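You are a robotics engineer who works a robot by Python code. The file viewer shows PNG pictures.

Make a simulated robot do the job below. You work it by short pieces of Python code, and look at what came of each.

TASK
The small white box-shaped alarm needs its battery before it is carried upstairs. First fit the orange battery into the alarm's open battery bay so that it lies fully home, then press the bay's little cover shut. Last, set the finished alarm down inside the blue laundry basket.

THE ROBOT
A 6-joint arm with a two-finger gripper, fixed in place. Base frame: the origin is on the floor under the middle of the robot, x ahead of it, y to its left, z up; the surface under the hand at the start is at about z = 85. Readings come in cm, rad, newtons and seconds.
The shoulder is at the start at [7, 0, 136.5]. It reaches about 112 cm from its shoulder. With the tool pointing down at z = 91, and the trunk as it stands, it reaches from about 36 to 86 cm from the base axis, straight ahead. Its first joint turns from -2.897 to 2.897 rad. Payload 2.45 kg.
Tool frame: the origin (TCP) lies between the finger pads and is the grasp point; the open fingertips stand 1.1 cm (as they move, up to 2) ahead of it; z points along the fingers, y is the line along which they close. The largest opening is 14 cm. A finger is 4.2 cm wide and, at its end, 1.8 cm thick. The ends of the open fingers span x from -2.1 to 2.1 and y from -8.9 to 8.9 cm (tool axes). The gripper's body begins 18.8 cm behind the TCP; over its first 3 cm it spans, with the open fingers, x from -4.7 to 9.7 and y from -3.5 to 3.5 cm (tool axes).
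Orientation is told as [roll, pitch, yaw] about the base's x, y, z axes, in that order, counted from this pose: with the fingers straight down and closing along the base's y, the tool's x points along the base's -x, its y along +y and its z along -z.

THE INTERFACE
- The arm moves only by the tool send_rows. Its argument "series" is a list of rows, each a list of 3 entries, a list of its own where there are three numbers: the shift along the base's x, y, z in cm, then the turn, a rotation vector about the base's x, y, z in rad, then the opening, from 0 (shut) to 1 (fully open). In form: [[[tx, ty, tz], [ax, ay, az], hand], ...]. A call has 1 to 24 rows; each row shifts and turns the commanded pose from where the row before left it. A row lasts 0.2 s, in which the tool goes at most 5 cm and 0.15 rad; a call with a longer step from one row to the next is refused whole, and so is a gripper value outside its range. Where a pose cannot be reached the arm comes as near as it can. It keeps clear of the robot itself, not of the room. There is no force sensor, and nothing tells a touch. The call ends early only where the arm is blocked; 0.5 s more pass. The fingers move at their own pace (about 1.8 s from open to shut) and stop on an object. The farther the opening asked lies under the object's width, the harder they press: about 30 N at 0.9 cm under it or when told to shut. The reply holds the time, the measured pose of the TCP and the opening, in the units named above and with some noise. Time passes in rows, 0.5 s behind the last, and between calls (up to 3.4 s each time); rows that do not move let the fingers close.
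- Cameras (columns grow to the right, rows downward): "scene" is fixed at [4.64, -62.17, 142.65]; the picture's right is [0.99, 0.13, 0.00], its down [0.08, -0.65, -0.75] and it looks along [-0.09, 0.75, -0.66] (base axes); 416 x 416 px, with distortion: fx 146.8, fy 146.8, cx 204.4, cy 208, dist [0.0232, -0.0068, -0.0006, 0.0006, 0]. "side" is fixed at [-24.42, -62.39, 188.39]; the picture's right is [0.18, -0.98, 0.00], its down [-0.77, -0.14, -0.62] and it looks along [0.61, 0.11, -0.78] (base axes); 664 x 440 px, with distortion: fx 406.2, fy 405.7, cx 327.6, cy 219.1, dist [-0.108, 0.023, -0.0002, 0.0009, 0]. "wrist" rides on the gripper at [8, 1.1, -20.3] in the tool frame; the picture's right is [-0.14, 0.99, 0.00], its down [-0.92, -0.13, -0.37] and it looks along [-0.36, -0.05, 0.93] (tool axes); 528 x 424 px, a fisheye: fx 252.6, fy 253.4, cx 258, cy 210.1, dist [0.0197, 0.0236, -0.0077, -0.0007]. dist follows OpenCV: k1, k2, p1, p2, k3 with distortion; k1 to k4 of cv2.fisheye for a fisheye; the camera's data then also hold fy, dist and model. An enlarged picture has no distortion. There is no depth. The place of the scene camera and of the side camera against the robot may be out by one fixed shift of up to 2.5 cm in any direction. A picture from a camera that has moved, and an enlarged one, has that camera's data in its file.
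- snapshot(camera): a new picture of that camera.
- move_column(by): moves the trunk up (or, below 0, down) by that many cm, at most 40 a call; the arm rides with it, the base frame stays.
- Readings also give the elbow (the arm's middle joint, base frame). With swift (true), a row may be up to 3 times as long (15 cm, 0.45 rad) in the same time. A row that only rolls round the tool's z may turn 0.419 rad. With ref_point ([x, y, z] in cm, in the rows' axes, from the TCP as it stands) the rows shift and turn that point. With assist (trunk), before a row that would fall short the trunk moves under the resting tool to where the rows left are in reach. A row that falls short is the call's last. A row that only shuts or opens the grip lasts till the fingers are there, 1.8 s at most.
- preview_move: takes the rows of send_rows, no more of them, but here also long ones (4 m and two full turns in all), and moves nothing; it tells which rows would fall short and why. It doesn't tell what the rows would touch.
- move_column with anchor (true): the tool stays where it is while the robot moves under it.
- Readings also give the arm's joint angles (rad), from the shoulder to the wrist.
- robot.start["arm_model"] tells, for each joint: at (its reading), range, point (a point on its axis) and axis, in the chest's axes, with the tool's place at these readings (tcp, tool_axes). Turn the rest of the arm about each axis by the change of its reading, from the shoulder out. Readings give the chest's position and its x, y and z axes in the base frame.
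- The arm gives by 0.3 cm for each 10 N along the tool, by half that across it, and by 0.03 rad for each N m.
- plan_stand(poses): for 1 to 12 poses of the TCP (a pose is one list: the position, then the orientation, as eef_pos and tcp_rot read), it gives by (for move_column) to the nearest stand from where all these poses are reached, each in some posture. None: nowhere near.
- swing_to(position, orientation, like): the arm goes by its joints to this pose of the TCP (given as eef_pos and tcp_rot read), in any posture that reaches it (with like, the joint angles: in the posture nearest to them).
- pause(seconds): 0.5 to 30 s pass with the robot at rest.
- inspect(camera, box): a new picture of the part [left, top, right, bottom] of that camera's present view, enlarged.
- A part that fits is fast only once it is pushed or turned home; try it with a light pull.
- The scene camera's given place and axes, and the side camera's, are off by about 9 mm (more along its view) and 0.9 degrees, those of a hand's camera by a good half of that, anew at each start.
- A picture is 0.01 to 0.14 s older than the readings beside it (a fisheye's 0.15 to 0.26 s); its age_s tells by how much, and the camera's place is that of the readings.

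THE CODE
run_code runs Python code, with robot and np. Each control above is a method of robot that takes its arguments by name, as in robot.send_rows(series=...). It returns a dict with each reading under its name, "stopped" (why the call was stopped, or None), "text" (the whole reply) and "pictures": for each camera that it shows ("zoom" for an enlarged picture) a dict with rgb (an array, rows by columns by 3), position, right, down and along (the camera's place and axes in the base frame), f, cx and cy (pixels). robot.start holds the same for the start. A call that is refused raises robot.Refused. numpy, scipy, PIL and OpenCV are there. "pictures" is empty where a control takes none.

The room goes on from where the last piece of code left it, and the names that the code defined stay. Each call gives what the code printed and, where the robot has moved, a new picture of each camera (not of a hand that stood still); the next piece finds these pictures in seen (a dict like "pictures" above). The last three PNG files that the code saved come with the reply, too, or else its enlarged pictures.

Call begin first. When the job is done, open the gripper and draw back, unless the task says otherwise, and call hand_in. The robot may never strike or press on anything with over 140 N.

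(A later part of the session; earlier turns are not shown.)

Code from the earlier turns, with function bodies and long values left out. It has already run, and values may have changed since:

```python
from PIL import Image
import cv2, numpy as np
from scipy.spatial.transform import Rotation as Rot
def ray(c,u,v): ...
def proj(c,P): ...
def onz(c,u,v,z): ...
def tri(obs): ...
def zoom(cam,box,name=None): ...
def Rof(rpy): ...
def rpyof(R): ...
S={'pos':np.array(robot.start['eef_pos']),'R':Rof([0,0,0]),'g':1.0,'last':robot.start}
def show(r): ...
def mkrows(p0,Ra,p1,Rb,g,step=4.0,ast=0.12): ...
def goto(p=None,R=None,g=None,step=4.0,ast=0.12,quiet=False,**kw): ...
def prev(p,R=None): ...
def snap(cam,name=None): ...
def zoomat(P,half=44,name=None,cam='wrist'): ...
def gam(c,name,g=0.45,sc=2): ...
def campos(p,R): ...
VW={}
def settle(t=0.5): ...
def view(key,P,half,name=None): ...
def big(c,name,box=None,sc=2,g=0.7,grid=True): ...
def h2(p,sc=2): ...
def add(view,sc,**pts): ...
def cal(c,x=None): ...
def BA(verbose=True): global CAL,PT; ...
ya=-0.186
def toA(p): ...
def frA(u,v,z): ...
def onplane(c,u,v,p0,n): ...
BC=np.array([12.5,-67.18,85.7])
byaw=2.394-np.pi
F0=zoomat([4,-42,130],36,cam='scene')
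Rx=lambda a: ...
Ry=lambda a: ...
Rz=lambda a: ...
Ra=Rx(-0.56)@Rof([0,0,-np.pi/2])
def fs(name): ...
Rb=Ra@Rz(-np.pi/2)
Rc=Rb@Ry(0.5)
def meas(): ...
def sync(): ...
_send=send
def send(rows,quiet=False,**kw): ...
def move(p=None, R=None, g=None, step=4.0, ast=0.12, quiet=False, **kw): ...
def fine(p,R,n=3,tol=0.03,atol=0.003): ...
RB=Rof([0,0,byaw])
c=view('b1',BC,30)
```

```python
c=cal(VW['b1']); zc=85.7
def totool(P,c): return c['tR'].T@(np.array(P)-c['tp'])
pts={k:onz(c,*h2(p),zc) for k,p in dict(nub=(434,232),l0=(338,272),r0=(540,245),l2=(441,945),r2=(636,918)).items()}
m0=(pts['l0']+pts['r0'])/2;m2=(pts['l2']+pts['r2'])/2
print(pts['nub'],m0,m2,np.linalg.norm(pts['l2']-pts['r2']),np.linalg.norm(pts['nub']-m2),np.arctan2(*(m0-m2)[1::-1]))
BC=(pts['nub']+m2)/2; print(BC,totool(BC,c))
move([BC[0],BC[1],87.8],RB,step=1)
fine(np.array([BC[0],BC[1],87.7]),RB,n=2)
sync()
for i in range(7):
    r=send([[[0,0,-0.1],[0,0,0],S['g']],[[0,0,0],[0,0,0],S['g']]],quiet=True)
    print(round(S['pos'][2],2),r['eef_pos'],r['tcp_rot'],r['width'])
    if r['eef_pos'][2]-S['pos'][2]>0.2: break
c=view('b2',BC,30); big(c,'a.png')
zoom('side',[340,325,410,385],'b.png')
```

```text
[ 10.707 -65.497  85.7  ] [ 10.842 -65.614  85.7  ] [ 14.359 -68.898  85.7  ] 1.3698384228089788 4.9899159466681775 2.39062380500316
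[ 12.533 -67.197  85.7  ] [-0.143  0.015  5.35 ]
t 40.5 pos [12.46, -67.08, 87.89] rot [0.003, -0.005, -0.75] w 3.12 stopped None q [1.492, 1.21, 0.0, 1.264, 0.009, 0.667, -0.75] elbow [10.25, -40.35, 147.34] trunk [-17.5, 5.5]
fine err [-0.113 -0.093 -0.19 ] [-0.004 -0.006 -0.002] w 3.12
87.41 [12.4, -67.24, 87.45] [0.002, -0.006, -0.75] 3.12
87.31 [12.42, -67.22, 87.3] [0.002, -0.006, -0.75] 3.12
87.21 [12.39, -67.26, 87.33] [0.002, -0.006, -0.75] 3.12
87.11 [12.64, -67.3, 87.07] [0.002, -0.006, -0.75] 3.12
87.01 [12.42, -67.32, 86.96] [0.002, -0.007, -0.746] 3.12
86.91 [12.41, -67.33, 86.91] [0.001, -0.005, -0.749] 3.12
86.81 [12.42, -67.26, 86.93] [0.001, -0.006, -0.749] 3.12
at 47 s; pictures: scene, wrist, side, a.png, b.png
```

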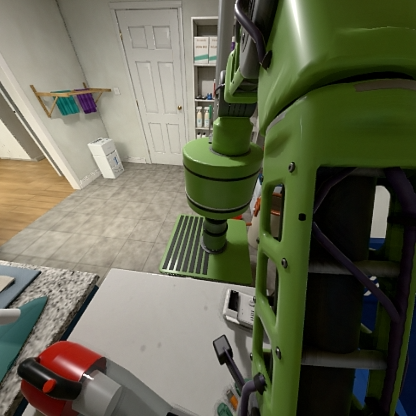

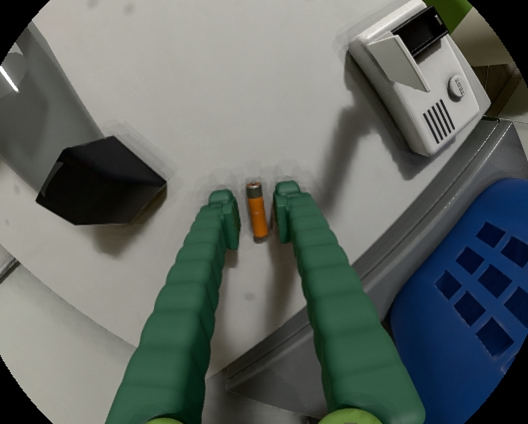

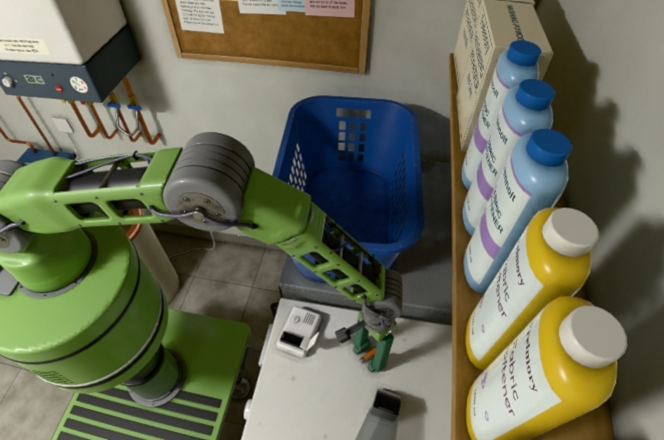

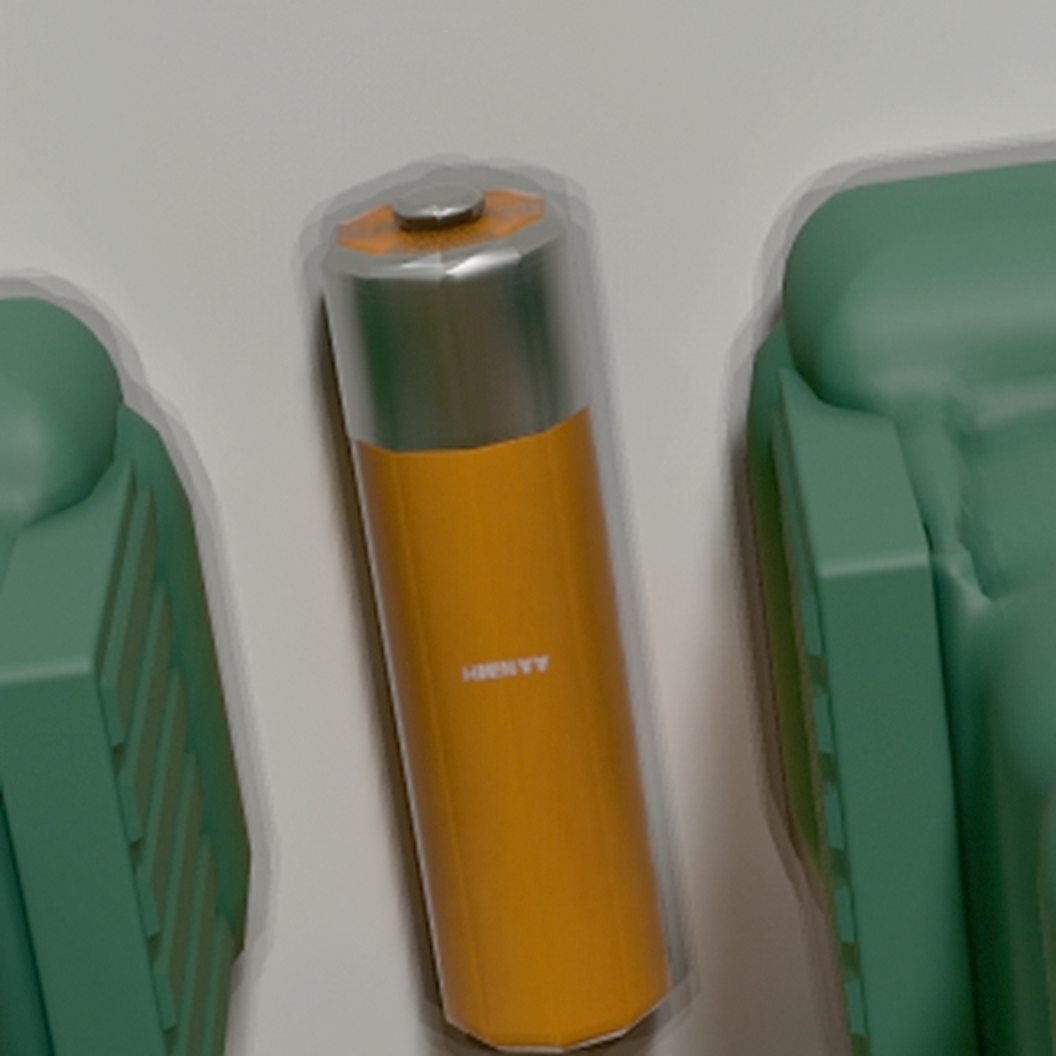

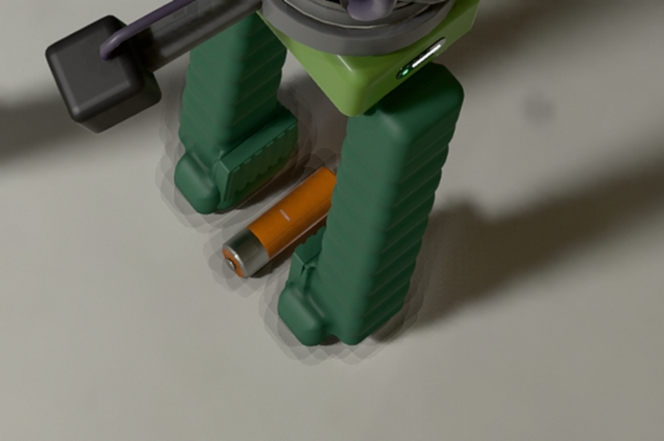

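```python
r=send([[[0,0,-0.1],[0,0,0],S['g']],[[0,0,0],[0,0,0],S['g']]]); 
r=send([[[0.05,0.03,0.3],[0,0,0],S['g']],[[0,0,0],[0,0,0],S['g']]]); print(S['pos'])
show(settle())
for g in (0.16,0.12,0.05):
    r=send([[[0,0,0],[0,0,0],g]]*2)
show(settle())
c=view('b3',BC,32); big(c,'a.png')
zoom('side',[340,325,410,385],'b.png')
```

```text
t 47.0 pos [12.43, -67.26, 86.92] rot [0.001, -0.006, -0.749] w 3.12 stopped None q [1.492, 1.23, 0.0, 1.244, 0.005, 0.665, -0.747] elbow [10.24, -40.58, 146.97] trunk [-17.5, 5.5]
t 47.7 pos [12.57, -67.19, 87.19] rot [0.003, -0.006, -0.749] w 3.12 stopped None q [1.492, 1.225, 0.0, 1.25, 0.009, 0.663, -0.75] elbow [10.01, -40.47, 146.78] trunk [-17.5, 5.5]
[ 12.47 -67.26  87.01]
t 48.2 pos [12.57, -67.19, 87.21] rot [0.001, -0.007, -0.75] w 3.12 stopped None q [1.492, 1.225, 0.0, 1.25, 0.009, 0.663, -0.75] elbow [10.01, -40.47, 146.78] trunk [-17.5, 5.5]
t 49.2 pos [12.57, -67.19, 87.21] rot [0.001, -0.007, -0.75] w 2.23 stopped None q [1.492, 1.225, 0.0, 1.25, 0.009, 0.663, -0.75] elbow [10.01, -40.47, 146.78] trunk [-17.5, 5.5]
t 50.2 pos [12.57, -67.19, 87.21] rot [0.002, -0.005, -0.749] w 1.72 stopped None q [1.492, 1.225, 0.0, 1.25, 0.009, 0.663, -0.75] elbow [10.01, -40.47, 146.78] trunk [-17.5, 5.5]
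t 51.4 pos [12.57, -67.19, 87.2] rot [0.002, -0.005, -0.749] w 1.27 stopped None q [1.492, 1.225, 0.0, 1.25, 0.009, 0.663, -0.75] elbow [10.01, -40.47, 146.78] trunk [-17.5, 5.5]
t 51.9 pos [12.57, -67.19, 87.2] rot [0.002, -0.005, -0.749] w 1.27 stopped None q [1.492, 1.225, 0.0, 1.25, 0.009, 0.663, -0.75] elbow [10.01, -40.47, 146.78] trunk [-17.5, 5.5]
at 52 s; pictures: scene, wrist, side, a.png, b.png
```

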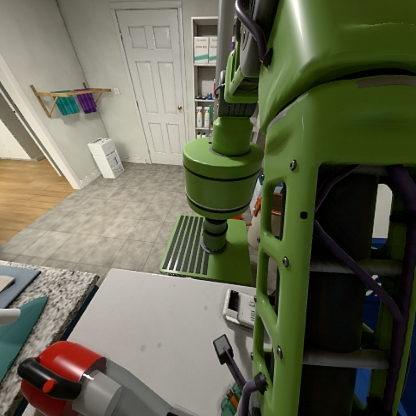

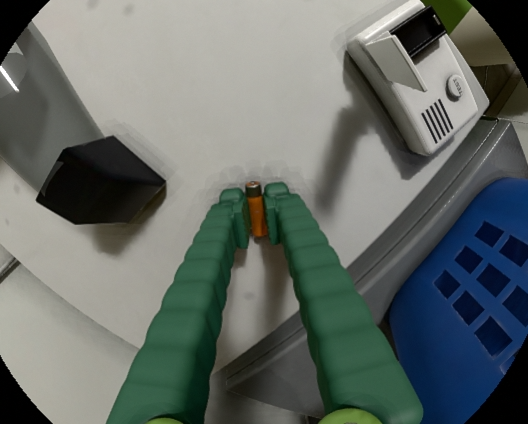

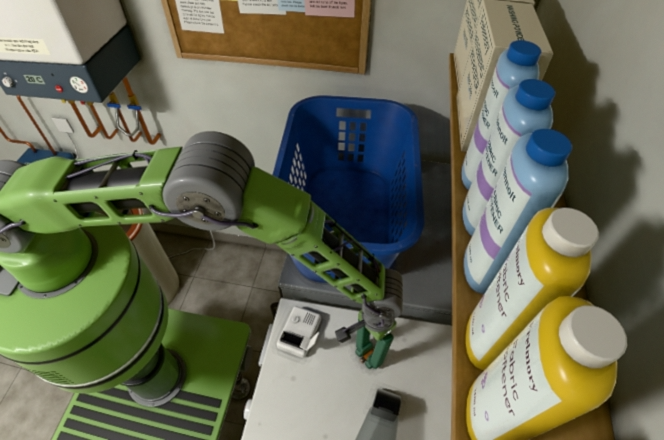

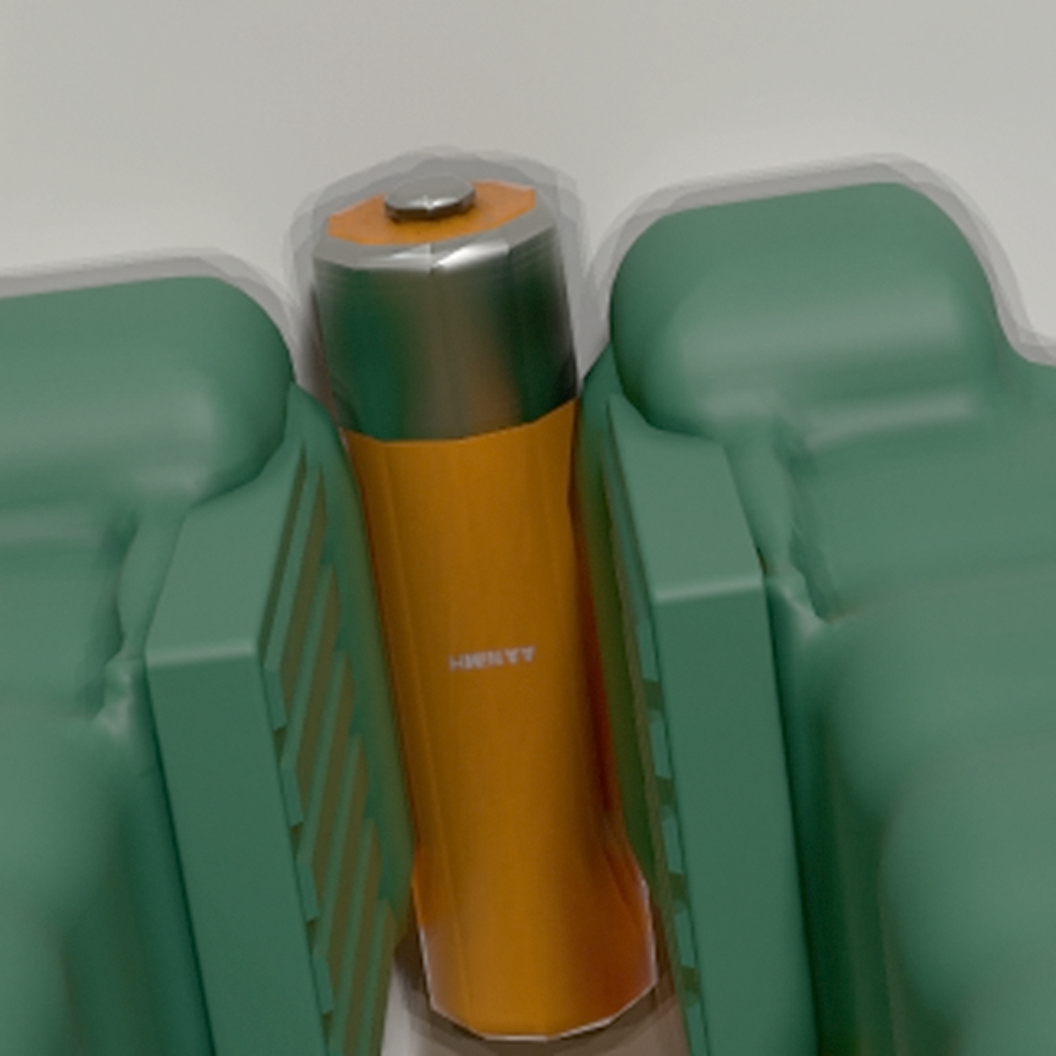

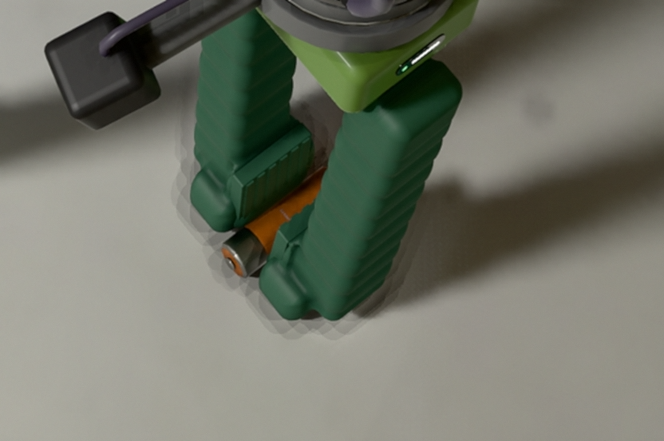

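```python
def inhand(name=None,half=32):
    p,R=meas(); c=view('h',p+R@np.array([0,0,1.5]),half)
    if name: big(c,name)
    return c
h0=inhand()
send([[[0,0,0.25],[0,0,0],S['g']]]*2)
for t in (1,3,5): show(settle(t))
h1=inhand('a.png')
print(h0['cx'],h0['cy'],h1['cx'],h1['cy'])
Image.fromarray(np.hstack([h0['rgb'],h1['rgb']])).save('b.png')
```

```text
t 52.8 pos [12.54, -67.34, 87.75] rot [0.001, -0.007, -0.751] w 0.73 stopped None q [1.492, 1.215, 0.0, 1.255, 0.009, 0.667, -0.75] elbow [10.19, -40.36, 147.34] trunk [-17.5, 5.5]
t 53.8 pos [12.54, -67.34, 87.74] rot [0.001, -0.007, -0.751] w 0.73 stopped None q [1.492, 1.215, 0.0, 1.255, 0.009, 0.667, -0.75] elbow [10.19, -40.36, 147.34] trunk [-17.5, 5.5]
t 56.8 pos [12.54, -67.32, 87.74] rot [0.001, -0.007, -0.751] w 0.73 stopped None q [1.492, 1.215, 0.0, 1.255, 0.009, 0.668, -0.75] elbow [10.19, -40.36, 147.34] trunk [-17.5, 5.5]
t 61.8 pos [12.54, -67.31, 87.74] rot [0.001, -0.007, -0.751] w 0.73 stopped None q [1.492, 1.215, 0.0, 1.255, 0.009, 0.668, -0.75] elbow [10.19, -40.36, 147.34] trunk [-17.5, 5.5]
256.0 312.2 263.8 303.9
at 62 s; pictures: scene, wrist, side, a.png, b.png
```

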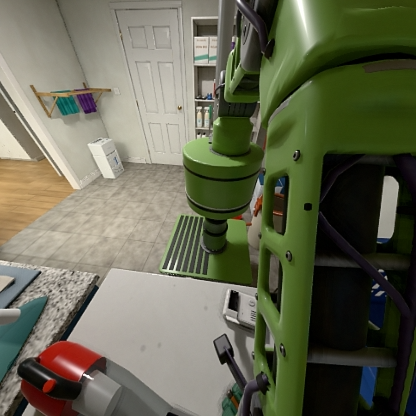

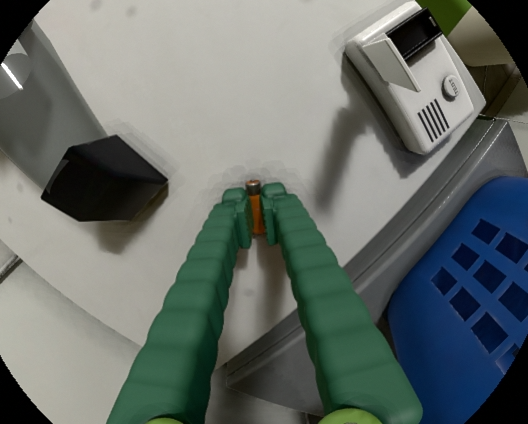

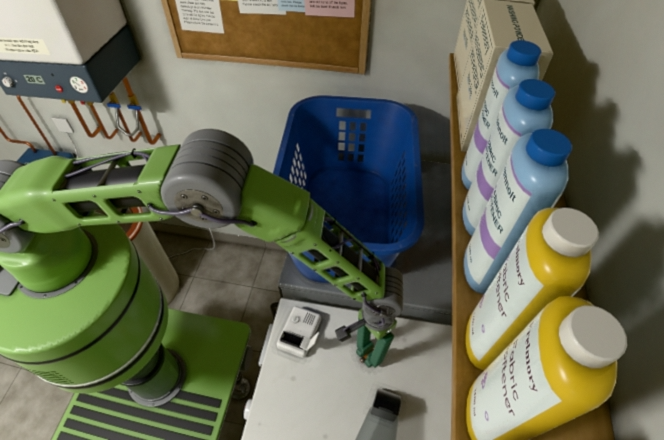

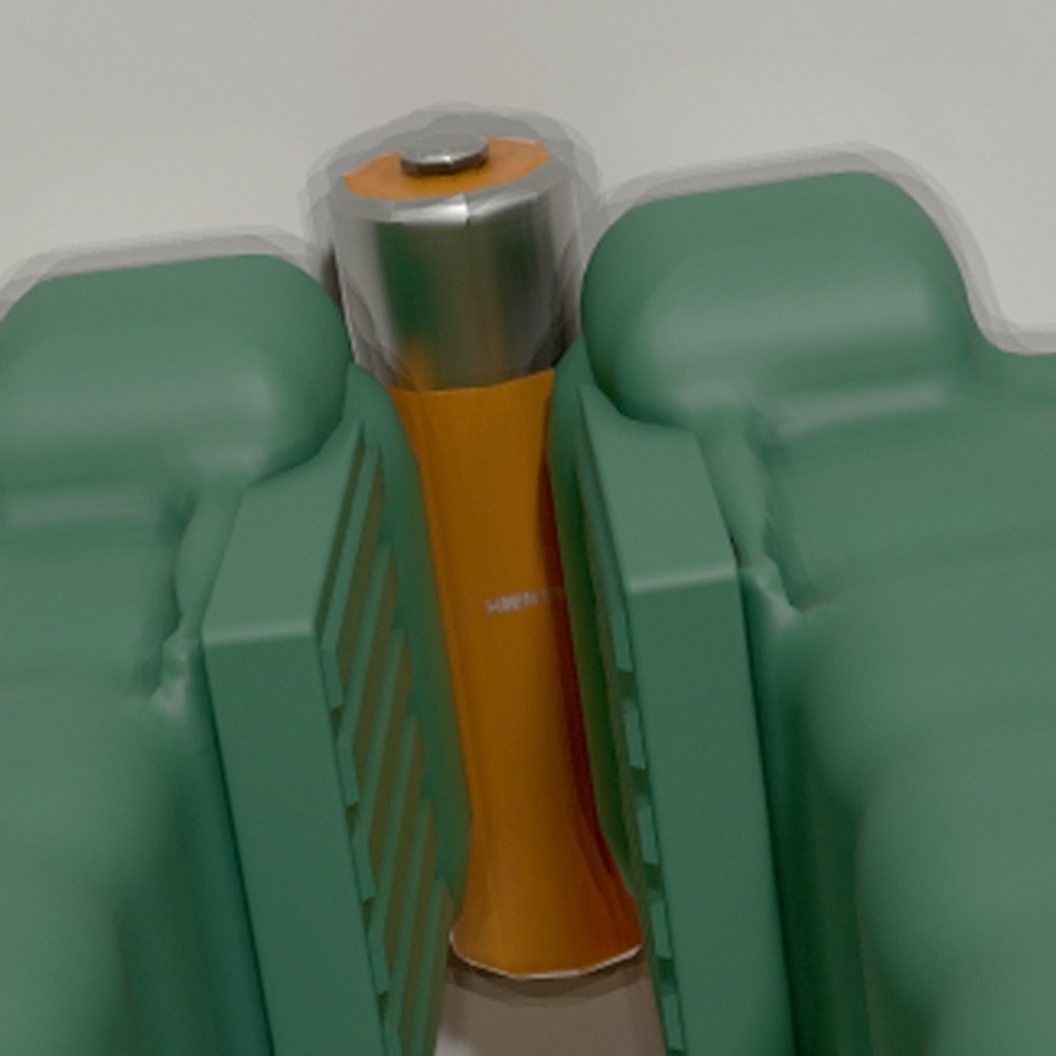

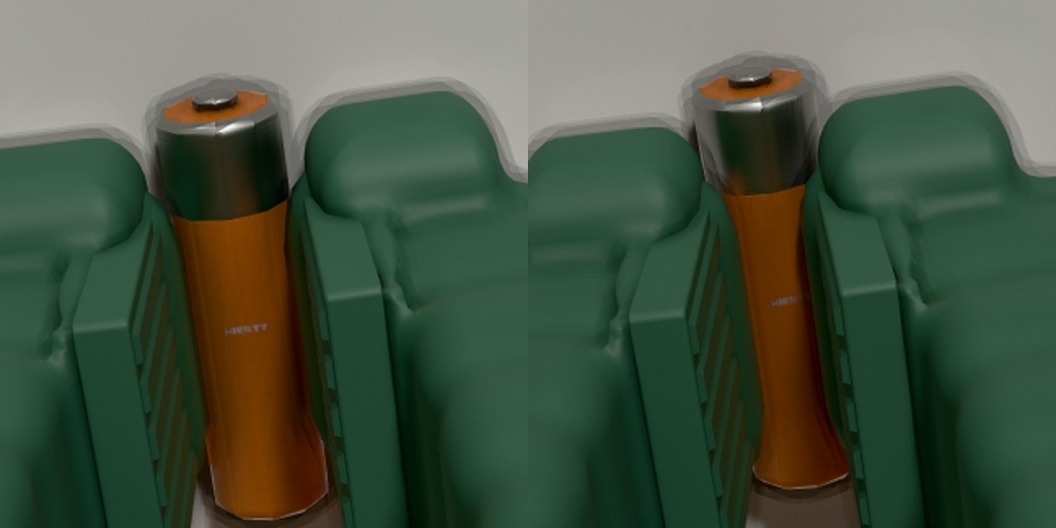

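```python
send([[[0,0,0],[0,0,0],0.2]]*2)
settle()
c=view('b4',BC,34); big(c,'a.png')
sync()
p,R=meas()
send([[[12.53-p[0],-67.2-p[1],87.2-p[2]],Rot.from_matrix(RB@R.T).as_rotvec().tolist(),0.2],[[0,0,0],[0,0,0],0.2]])
for i in range(7):
    r=send([[[0,0,-0.1],[0,0,0],S['g']],[[0,0,0],[0,0,0],S['g']]],quiet=True)
    print(round(S['pos'][2],2),r['eef_pos'],r['tcp_rot'],r['width'])
    if r['eef_pos'][2]<86.97 and r['eef_pos'][2]-S['pos'][2]>0.1: break
send([[[0,0,0],[0,0,0],1.8/14]]*2)
send([[[0,0,0],[0,0,0],1.15/14]]*2)
show(settle())
h0=inhand('b.png')
```

```text
t 62.7 pos [12.61, -67.21, 87.6] rot [0.002, -0.006, -0.75] w 2.79 stopped None q [1.492, 1.216, 0.0, 1.255, 0.009, 0.667, -0.75] elbow [10.19, -40.36, 147.34] trunk [-17.5, 5.5]
t 63.7 pos [12.48, -67.24, 87.25] rot [-0.004, 0.0, -0.749] w 2.79 stopped None q [1.487, 1.223, 0.0, 1.255, -0.005, 0.66, -0.737] elbow [10.31, -40.19, 146.84] trunk [-17.5, 5.5]
87.1 [12.44, -67.31, 87.14] [-0.004, 0.0, -0.749] 2.79
87.0 [12.43, -67.33, 87.16] [-0.005, 0.001, -0.75] 2.79
86.9 [12.56, -67.25, 87.06] [-0.003, 0.001, -0.75] 2.79
86.8 [12.56, -67.26, 87.05] [-0.003, 0.001, -0.75] 2.79
86.7 [12.56, -67.26, 87.04] [0.0, -0.001, -0.747] 2.79
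86.6 [12.56, -67.26, 87.04] [0.0, -0.001, -0.747] 2.79
86.5 [12.56, -67.26, 87.04] [0.0, -0.001, -0.747] 2.79
t 68.4 pos [12.49, -67.33, 86.97] rot [0.0, -0.003, -0.747] w 1.78 stopped None q [1.489, 1.232, 0.0, 1.237, -0.002, 0.668, -0.742] elbow [10.34, -40.23, 146.67] trunk [-17.5, 5.5]
t 69.4 pos [12.52, -67.29, 86.96] rot [-0.002, -0.005, -0.749] w 1.36 stopped None q [1.491, 1.23, 0.0, 1.241, 0.002, 0.667, -0.744] elbow [10.34, -40.36, 146.53] trunk [-17.5, 5.5]
t 69.9 pos [12.52, -67.29, 86.96] rot [-0.002, -0.005, -0.749] w 1.36 stopped None q [1.491, 1.23, 0.0, 1.241, 0.002, 0.667, -0.744] elbow [10.34, -40.36, 146.53] trunk [-17.5, 5.5]
at 70 s; pictures: scene, wrist, side, a.png, b.png
```

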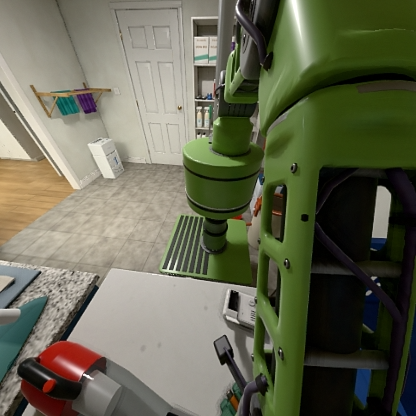

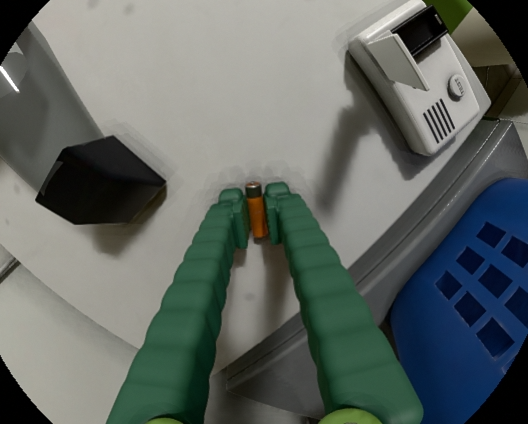

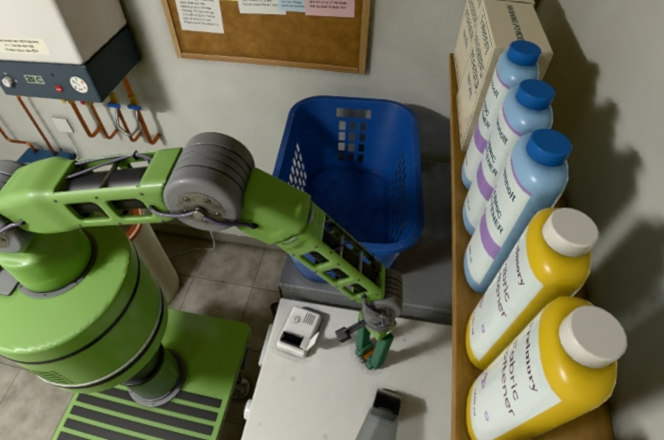

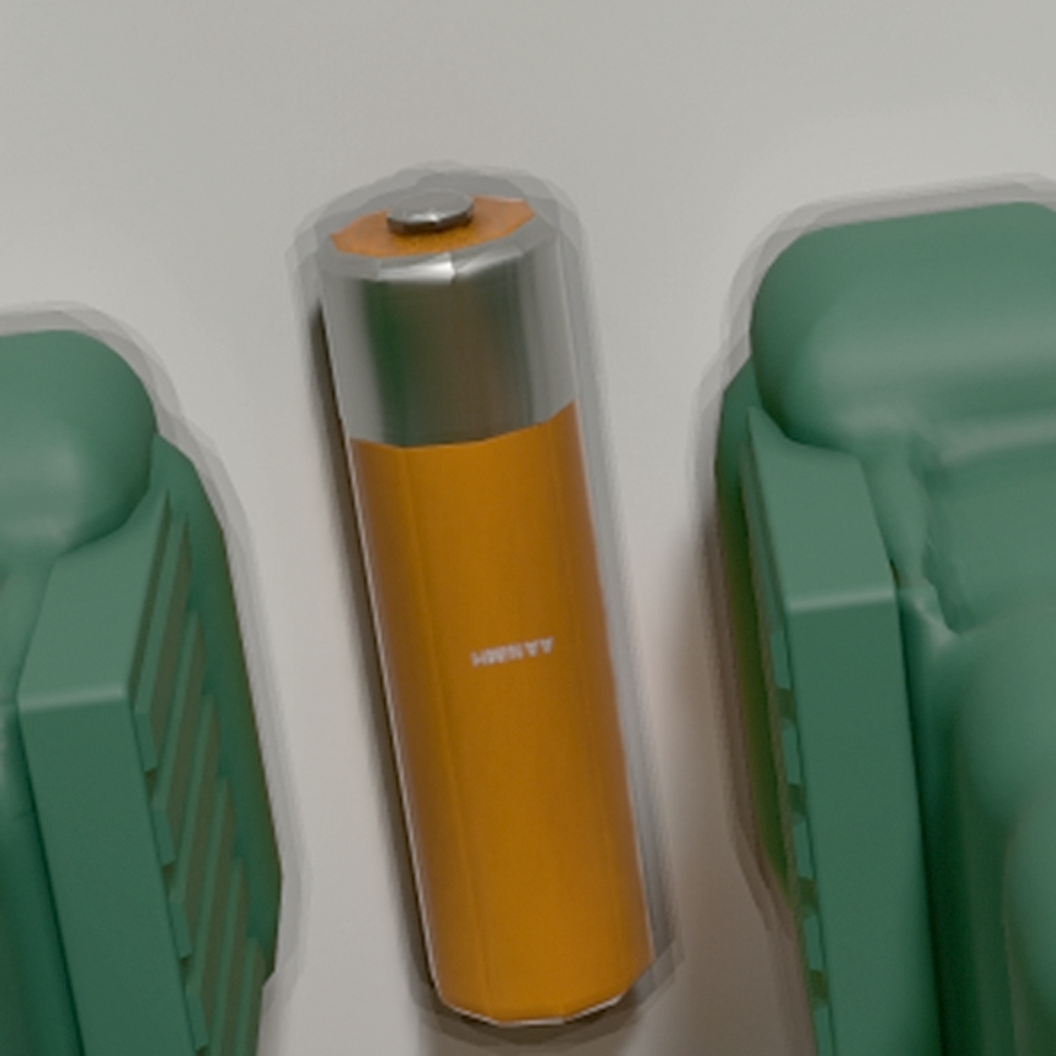

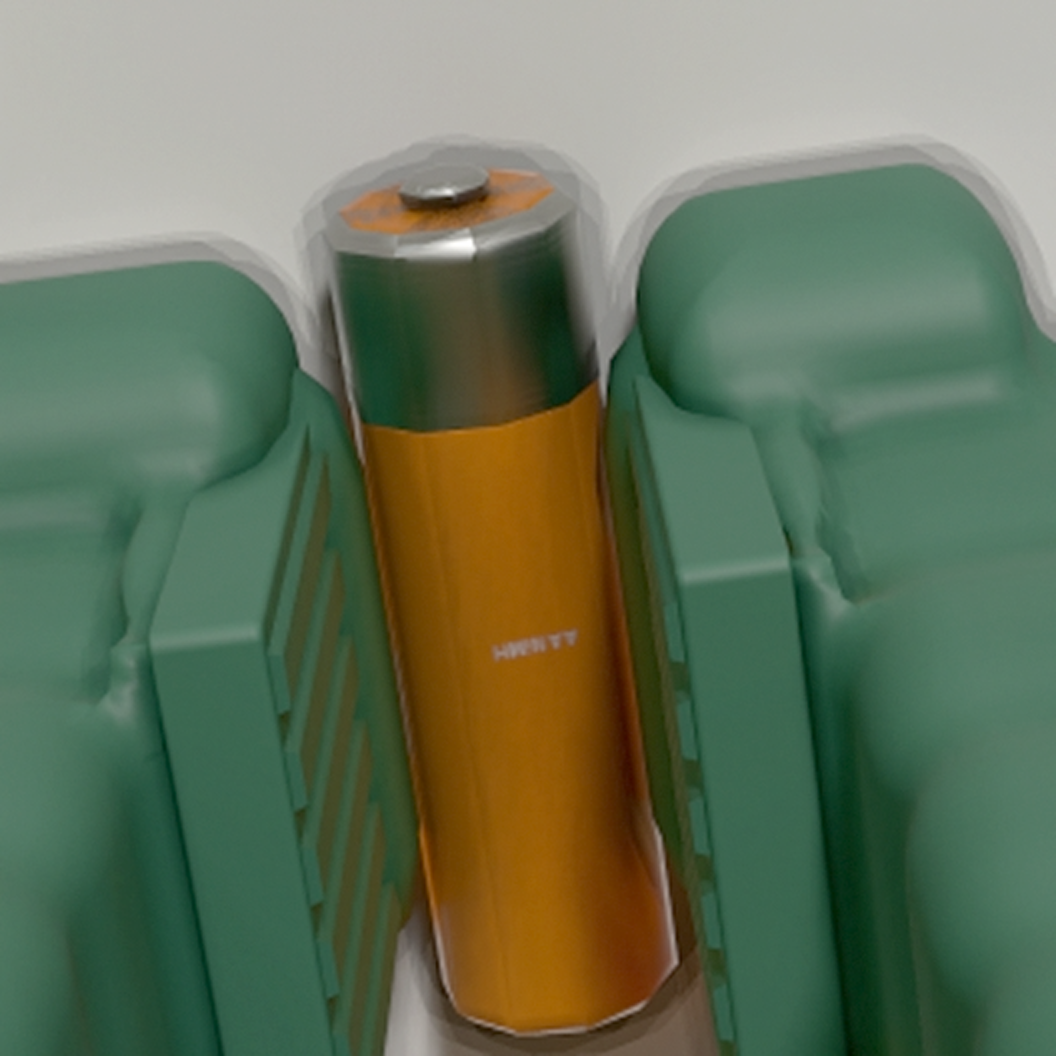

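```python
send([[[0,0,0.45],[0,0,0],S['g']]]*2)
for t in (0.5,1,2): show(settle(t))
h1=inhand('a.png')
print(h0['cx'],h0['cy'],h1['cx'],h1['cy'])
Image.fromarray(np.hstack([h0['rgb'],h1['rgb']])).save('b.png')
zoom('side',[340,325,410,385],'c.png')
```

```text
t 70.8 pos [12.45, -67.31, 87.36] rot [-0.001, -0.002, -0.748] w 1.36 stopped None q [1.491, 1.222, 0.0, 1.25, 0.0, 0.668, -0.742] elbow [10.68, -40.31, 147.12] trunk [-17.5, 5.5]
t 71.3 pos [12.45, -67.3, 87.37] rot [-0.001, -0.002, -0.748] w 1.36 stopped None q [1.491, 1.222, 0.0, 1.25, 0.0, 0.668, -0.742] elbow [10.68, -40.31, 147.12] trunk [-17.5, 5.5]
t 72.3 pos [12.45, -67.3, 87.37] rot [-0.001, -0.002, -0.748] w 1.36 stopped None q [1.491, 1.222, 0.0, 1.25, 0.0, 0.667, -0.742] elbow [10.68, -40.31, 147.12] trunk [-17.5, 5.5]
t 74.3 pos [12.45, -67.3, 87.37] rot [-0.001, -0.002, -0.748] w 1.36 stopped None q [1.491, 1.222, 0.0, 1.25, 0.0, 0.667, -0.742] elbow [10.68, -40.31, 147.12] trunk [-17.5, 5.5]
263.8 303.9 256.0 303.9
at 74 s; pictures: scene, wrist, side, a.png, b.png, c.png
```

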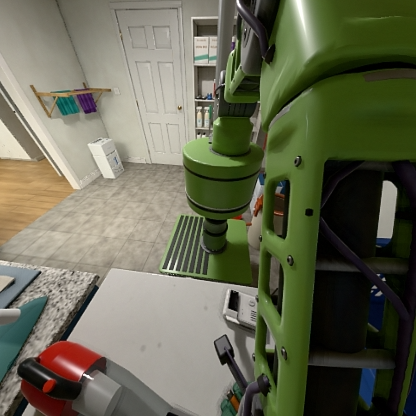

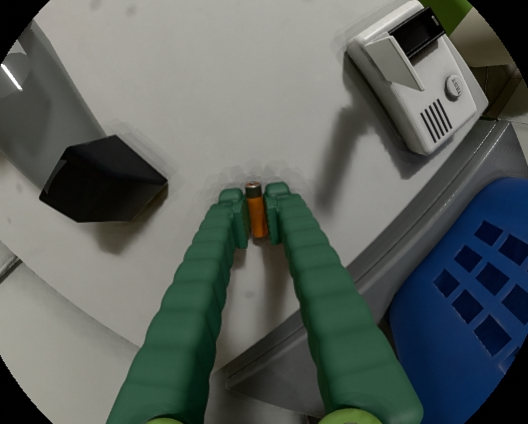

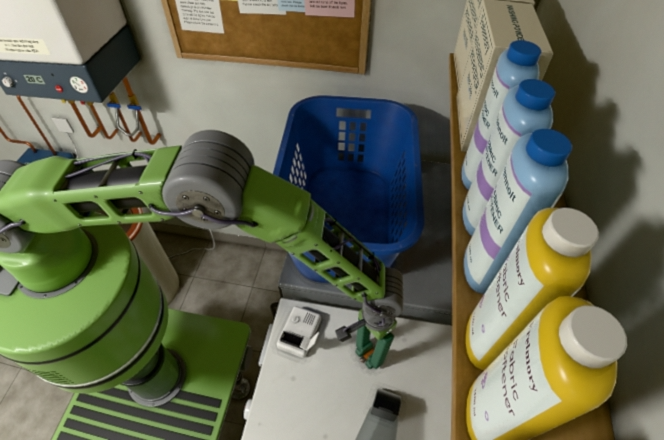

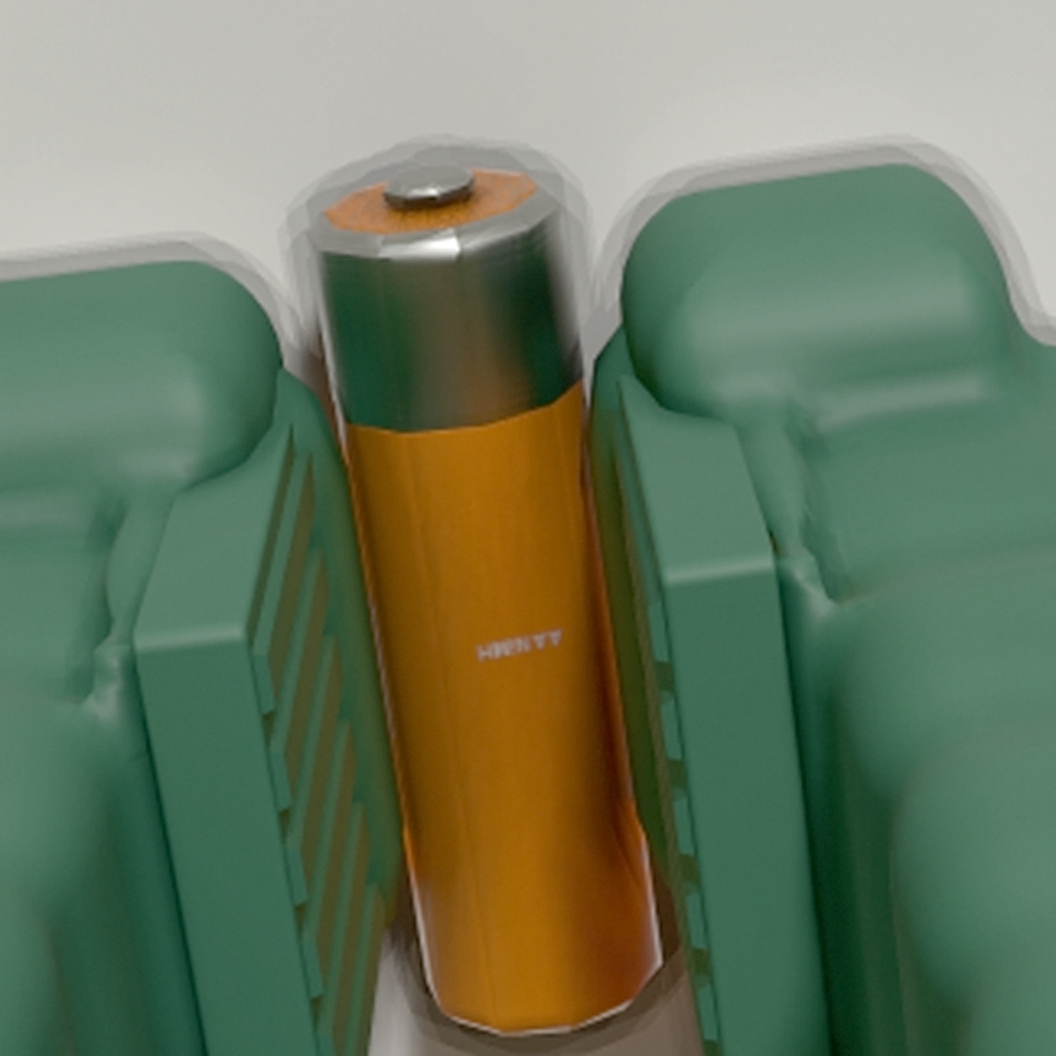

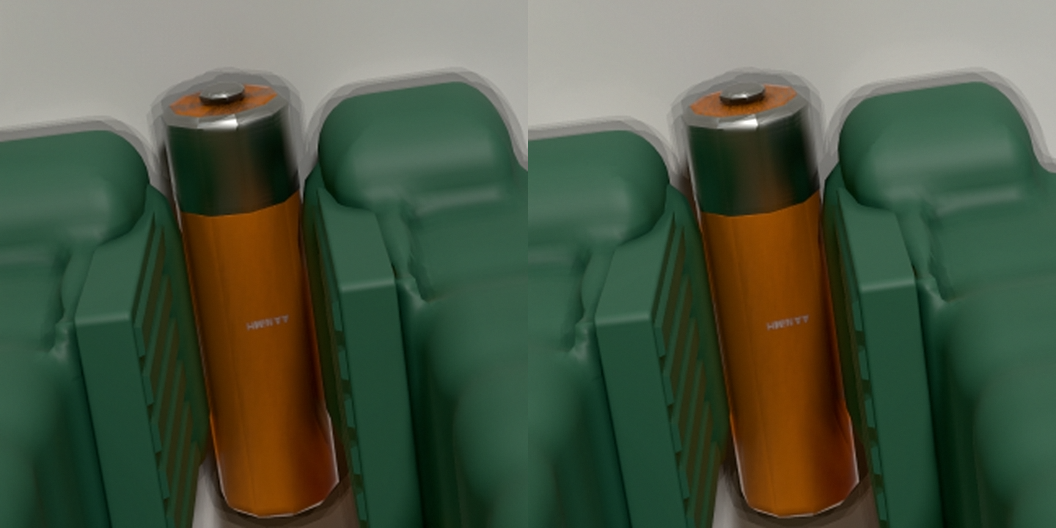

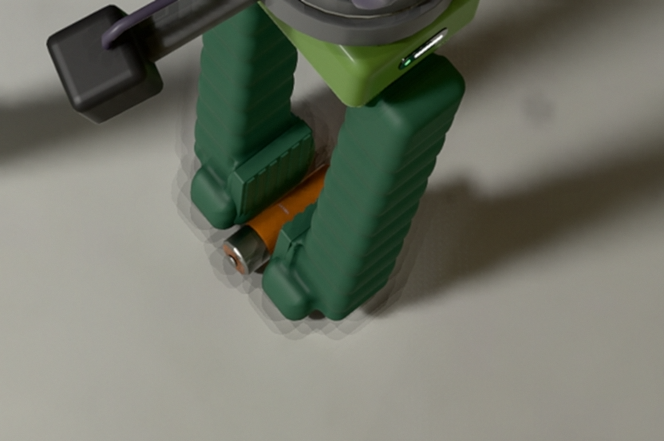

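```python
c=cal(h1)
def ontool(c,u,v,zt):
    return totool(onplane(c,u,v,c['tp']+c['tR']@np.array([0,0,zt]),c['tR'][:,2]),c)
ZT=1.26
q={k:ontool(c,*h2(p),ZT) for k,p in dict(nub=(428,182),l0=(314,228),r0=(561,196),l2=(432,998),r2=(661,964)).items()}
print(q); m2=(q['l2']+q['r2'])/2; BT=(q['nub']+m2)/2; print('battery in tool',BT,np.linalg.norm(q['nub']-m2),q['nub']-m2)
RP=Rof([0,0,ya-np.pi/2])
move([12.4,-67.0,88.5],step=0.4)
move([6,-58,89],Rof([0,0,-1.2]),step=1.2,ast=0.06)
move([4.5,-50,91],RP,step=1.2,ast=0.06)
move([5,-47,94.5],RP,step=1.0)
h2_=inhand('a.png')
```

```text
{'nub': array([ 2.501, -0.042,  1.26 ]), 'l0': array([ 2.33 , -0.709,  1.26 ]), 'r0': array([2.317, 0.677, 1.26 ]), 'l2': array([-2.496, -0.76 ,  1.26 ]), 'r2': array([-2.469,  0.63 ,  1.26 ])}
battery in tool [ 0.009 -0.053  1.26 ] 4.983833324962738 [4.984 0.023 0.   ]
t 75.2 pos [12.51, -66.88, 88.57] rot [-0.001, -0.003, -0.748] w 1.36 stopped None q [1.491, 1.19, 0.0, 1.283, 0.0, 0.665, -0.742] elbow [10.18, -39.96, 148.11] trunk [-17.5, 5.5]
t 77.6 pos [5.9, -58.09, 88.92] rot [0.0, 0.012, -1.192] w 1.36 stopped None q [1.59, 1.049, 0.0, 1.639, -0.003, 0.463, -0.393] elbow [6.39, -38.16, 153.63] trunk [-17.5, 5.5]
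t 80.0 pos [4.48, -50.08, 91.03] rot [0.0, -0.006, -1.76] w 1.36 stopped None q [1.621, 0.911, 0.0, 1.948, -0.005, 0.276, 0.145] elbow [5.35, -35.19, 158.86] trunk [-17.5, 5.5]
t 81.4 pos [4.97, -47.01, 94.46] rot [-0.002, 0.001, -1.758] w 1.36 stopped None q [1.611, 0.806, 0.0, 2.063, -0.014, 0.272, 0.162] elbow [5.75, -32.73, 162.2] trunk [-17.5, 5.5]
at 81 s; pictures: scene, wrist, side, a.png
```

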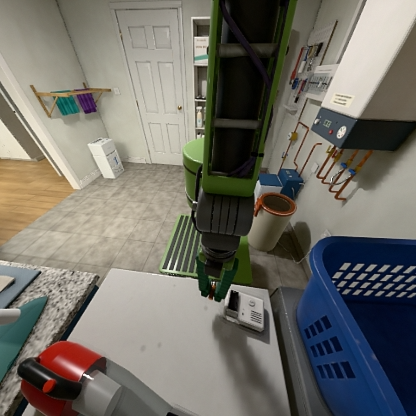

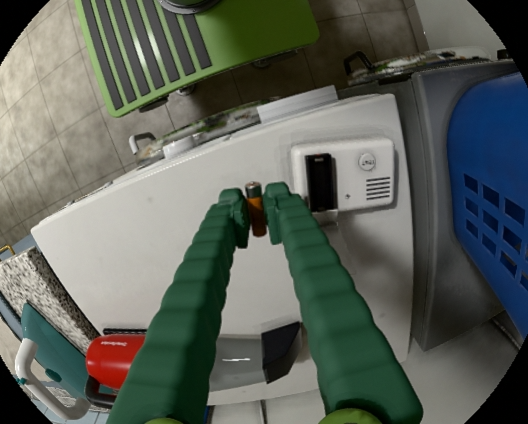

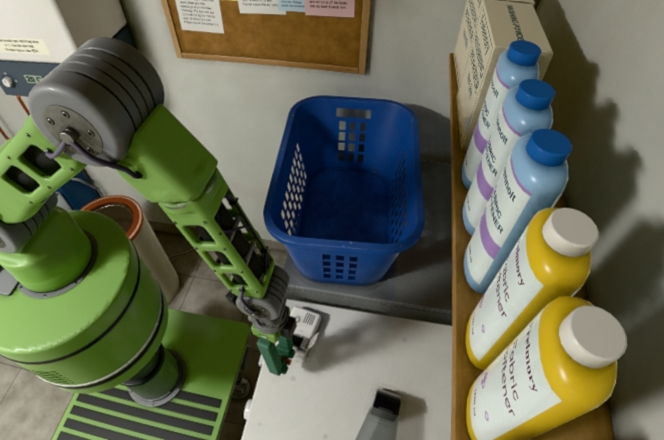

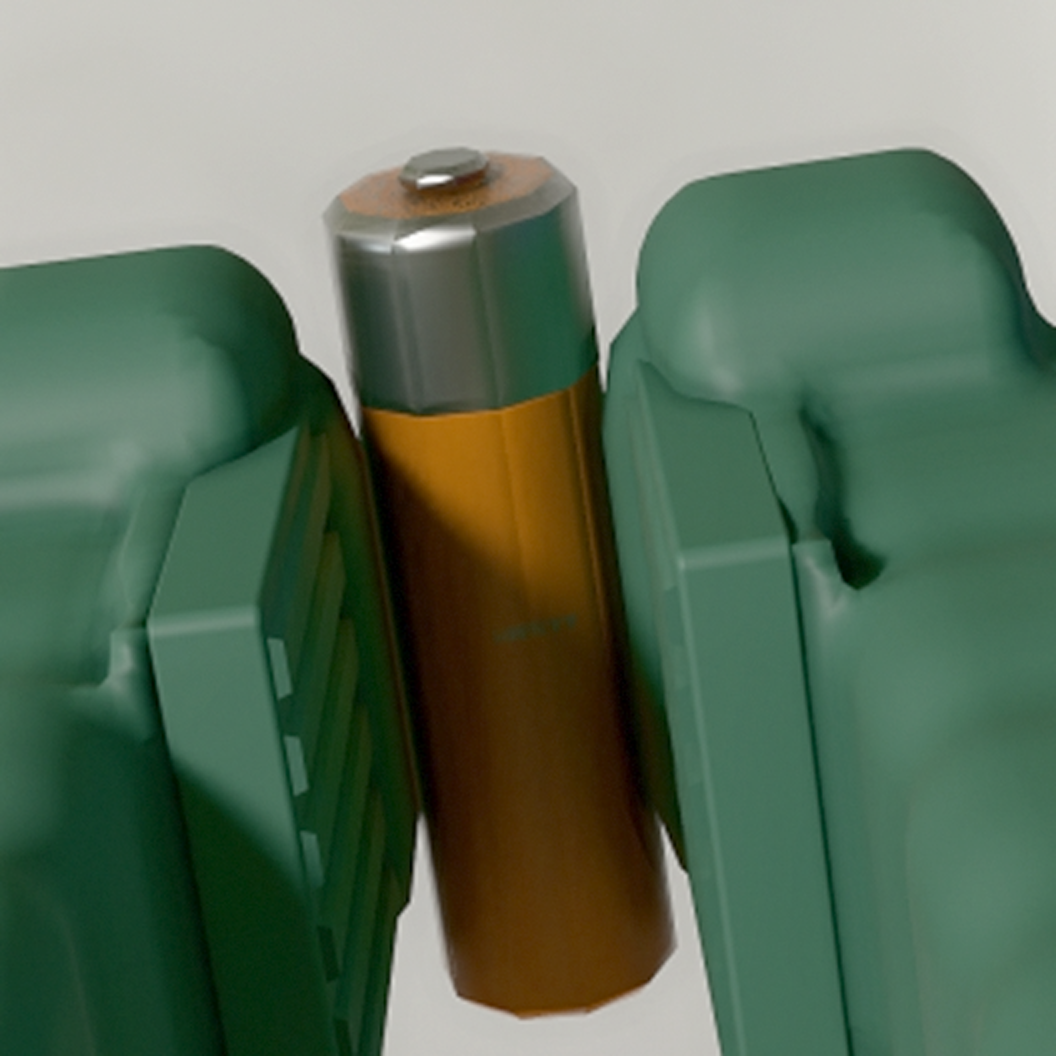

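```python
settle()
def overlay(c,name,segs,sc=2,g=0.55):
    cc=cal(c); im=(255*(c['rgb']/255.)**g).astype(np.uint8)
    im=cv2.resize(im,None,fx=sc,fy=sc,interpolation=cv2.INTER_CUBIC)
    for poly,col in segs:
        p=(proj(cc,np.array(poly))+.5)*sc-.5
        cv2.polylines(im,[np.round(p*16).astype(np.int32)],True,col,1,cv2.LINE_AA,4)
    Image.fromarray(im).save(name)
def rect(u0,u1,v0,v1,z): return [frA(u0,v0,z),frA(u1,v0,z),frA(u1,v1,z),frA(u0,v1,z)]
def bayseg(): return [(rect(-1.27,1.27,-6.31,0.01,89.76),(0,255,0)),(rect(-1,1,-6.07,-.23,89.76),(0,255,255)),(rect(-.4,.4,-.5,-.24,89.75),(255,0,0)),(rect(-.4,.4,-6.01,-5.75,89.75),(255,0,0))]
c=view('v3',frA(1,-3,89.7),36); overlay(c,'a.png',bayseg()); big(c,'b.png',g=0.4)
```

```text
at 82 s; pictures: scene, wrist, side, a.png, b.png
```

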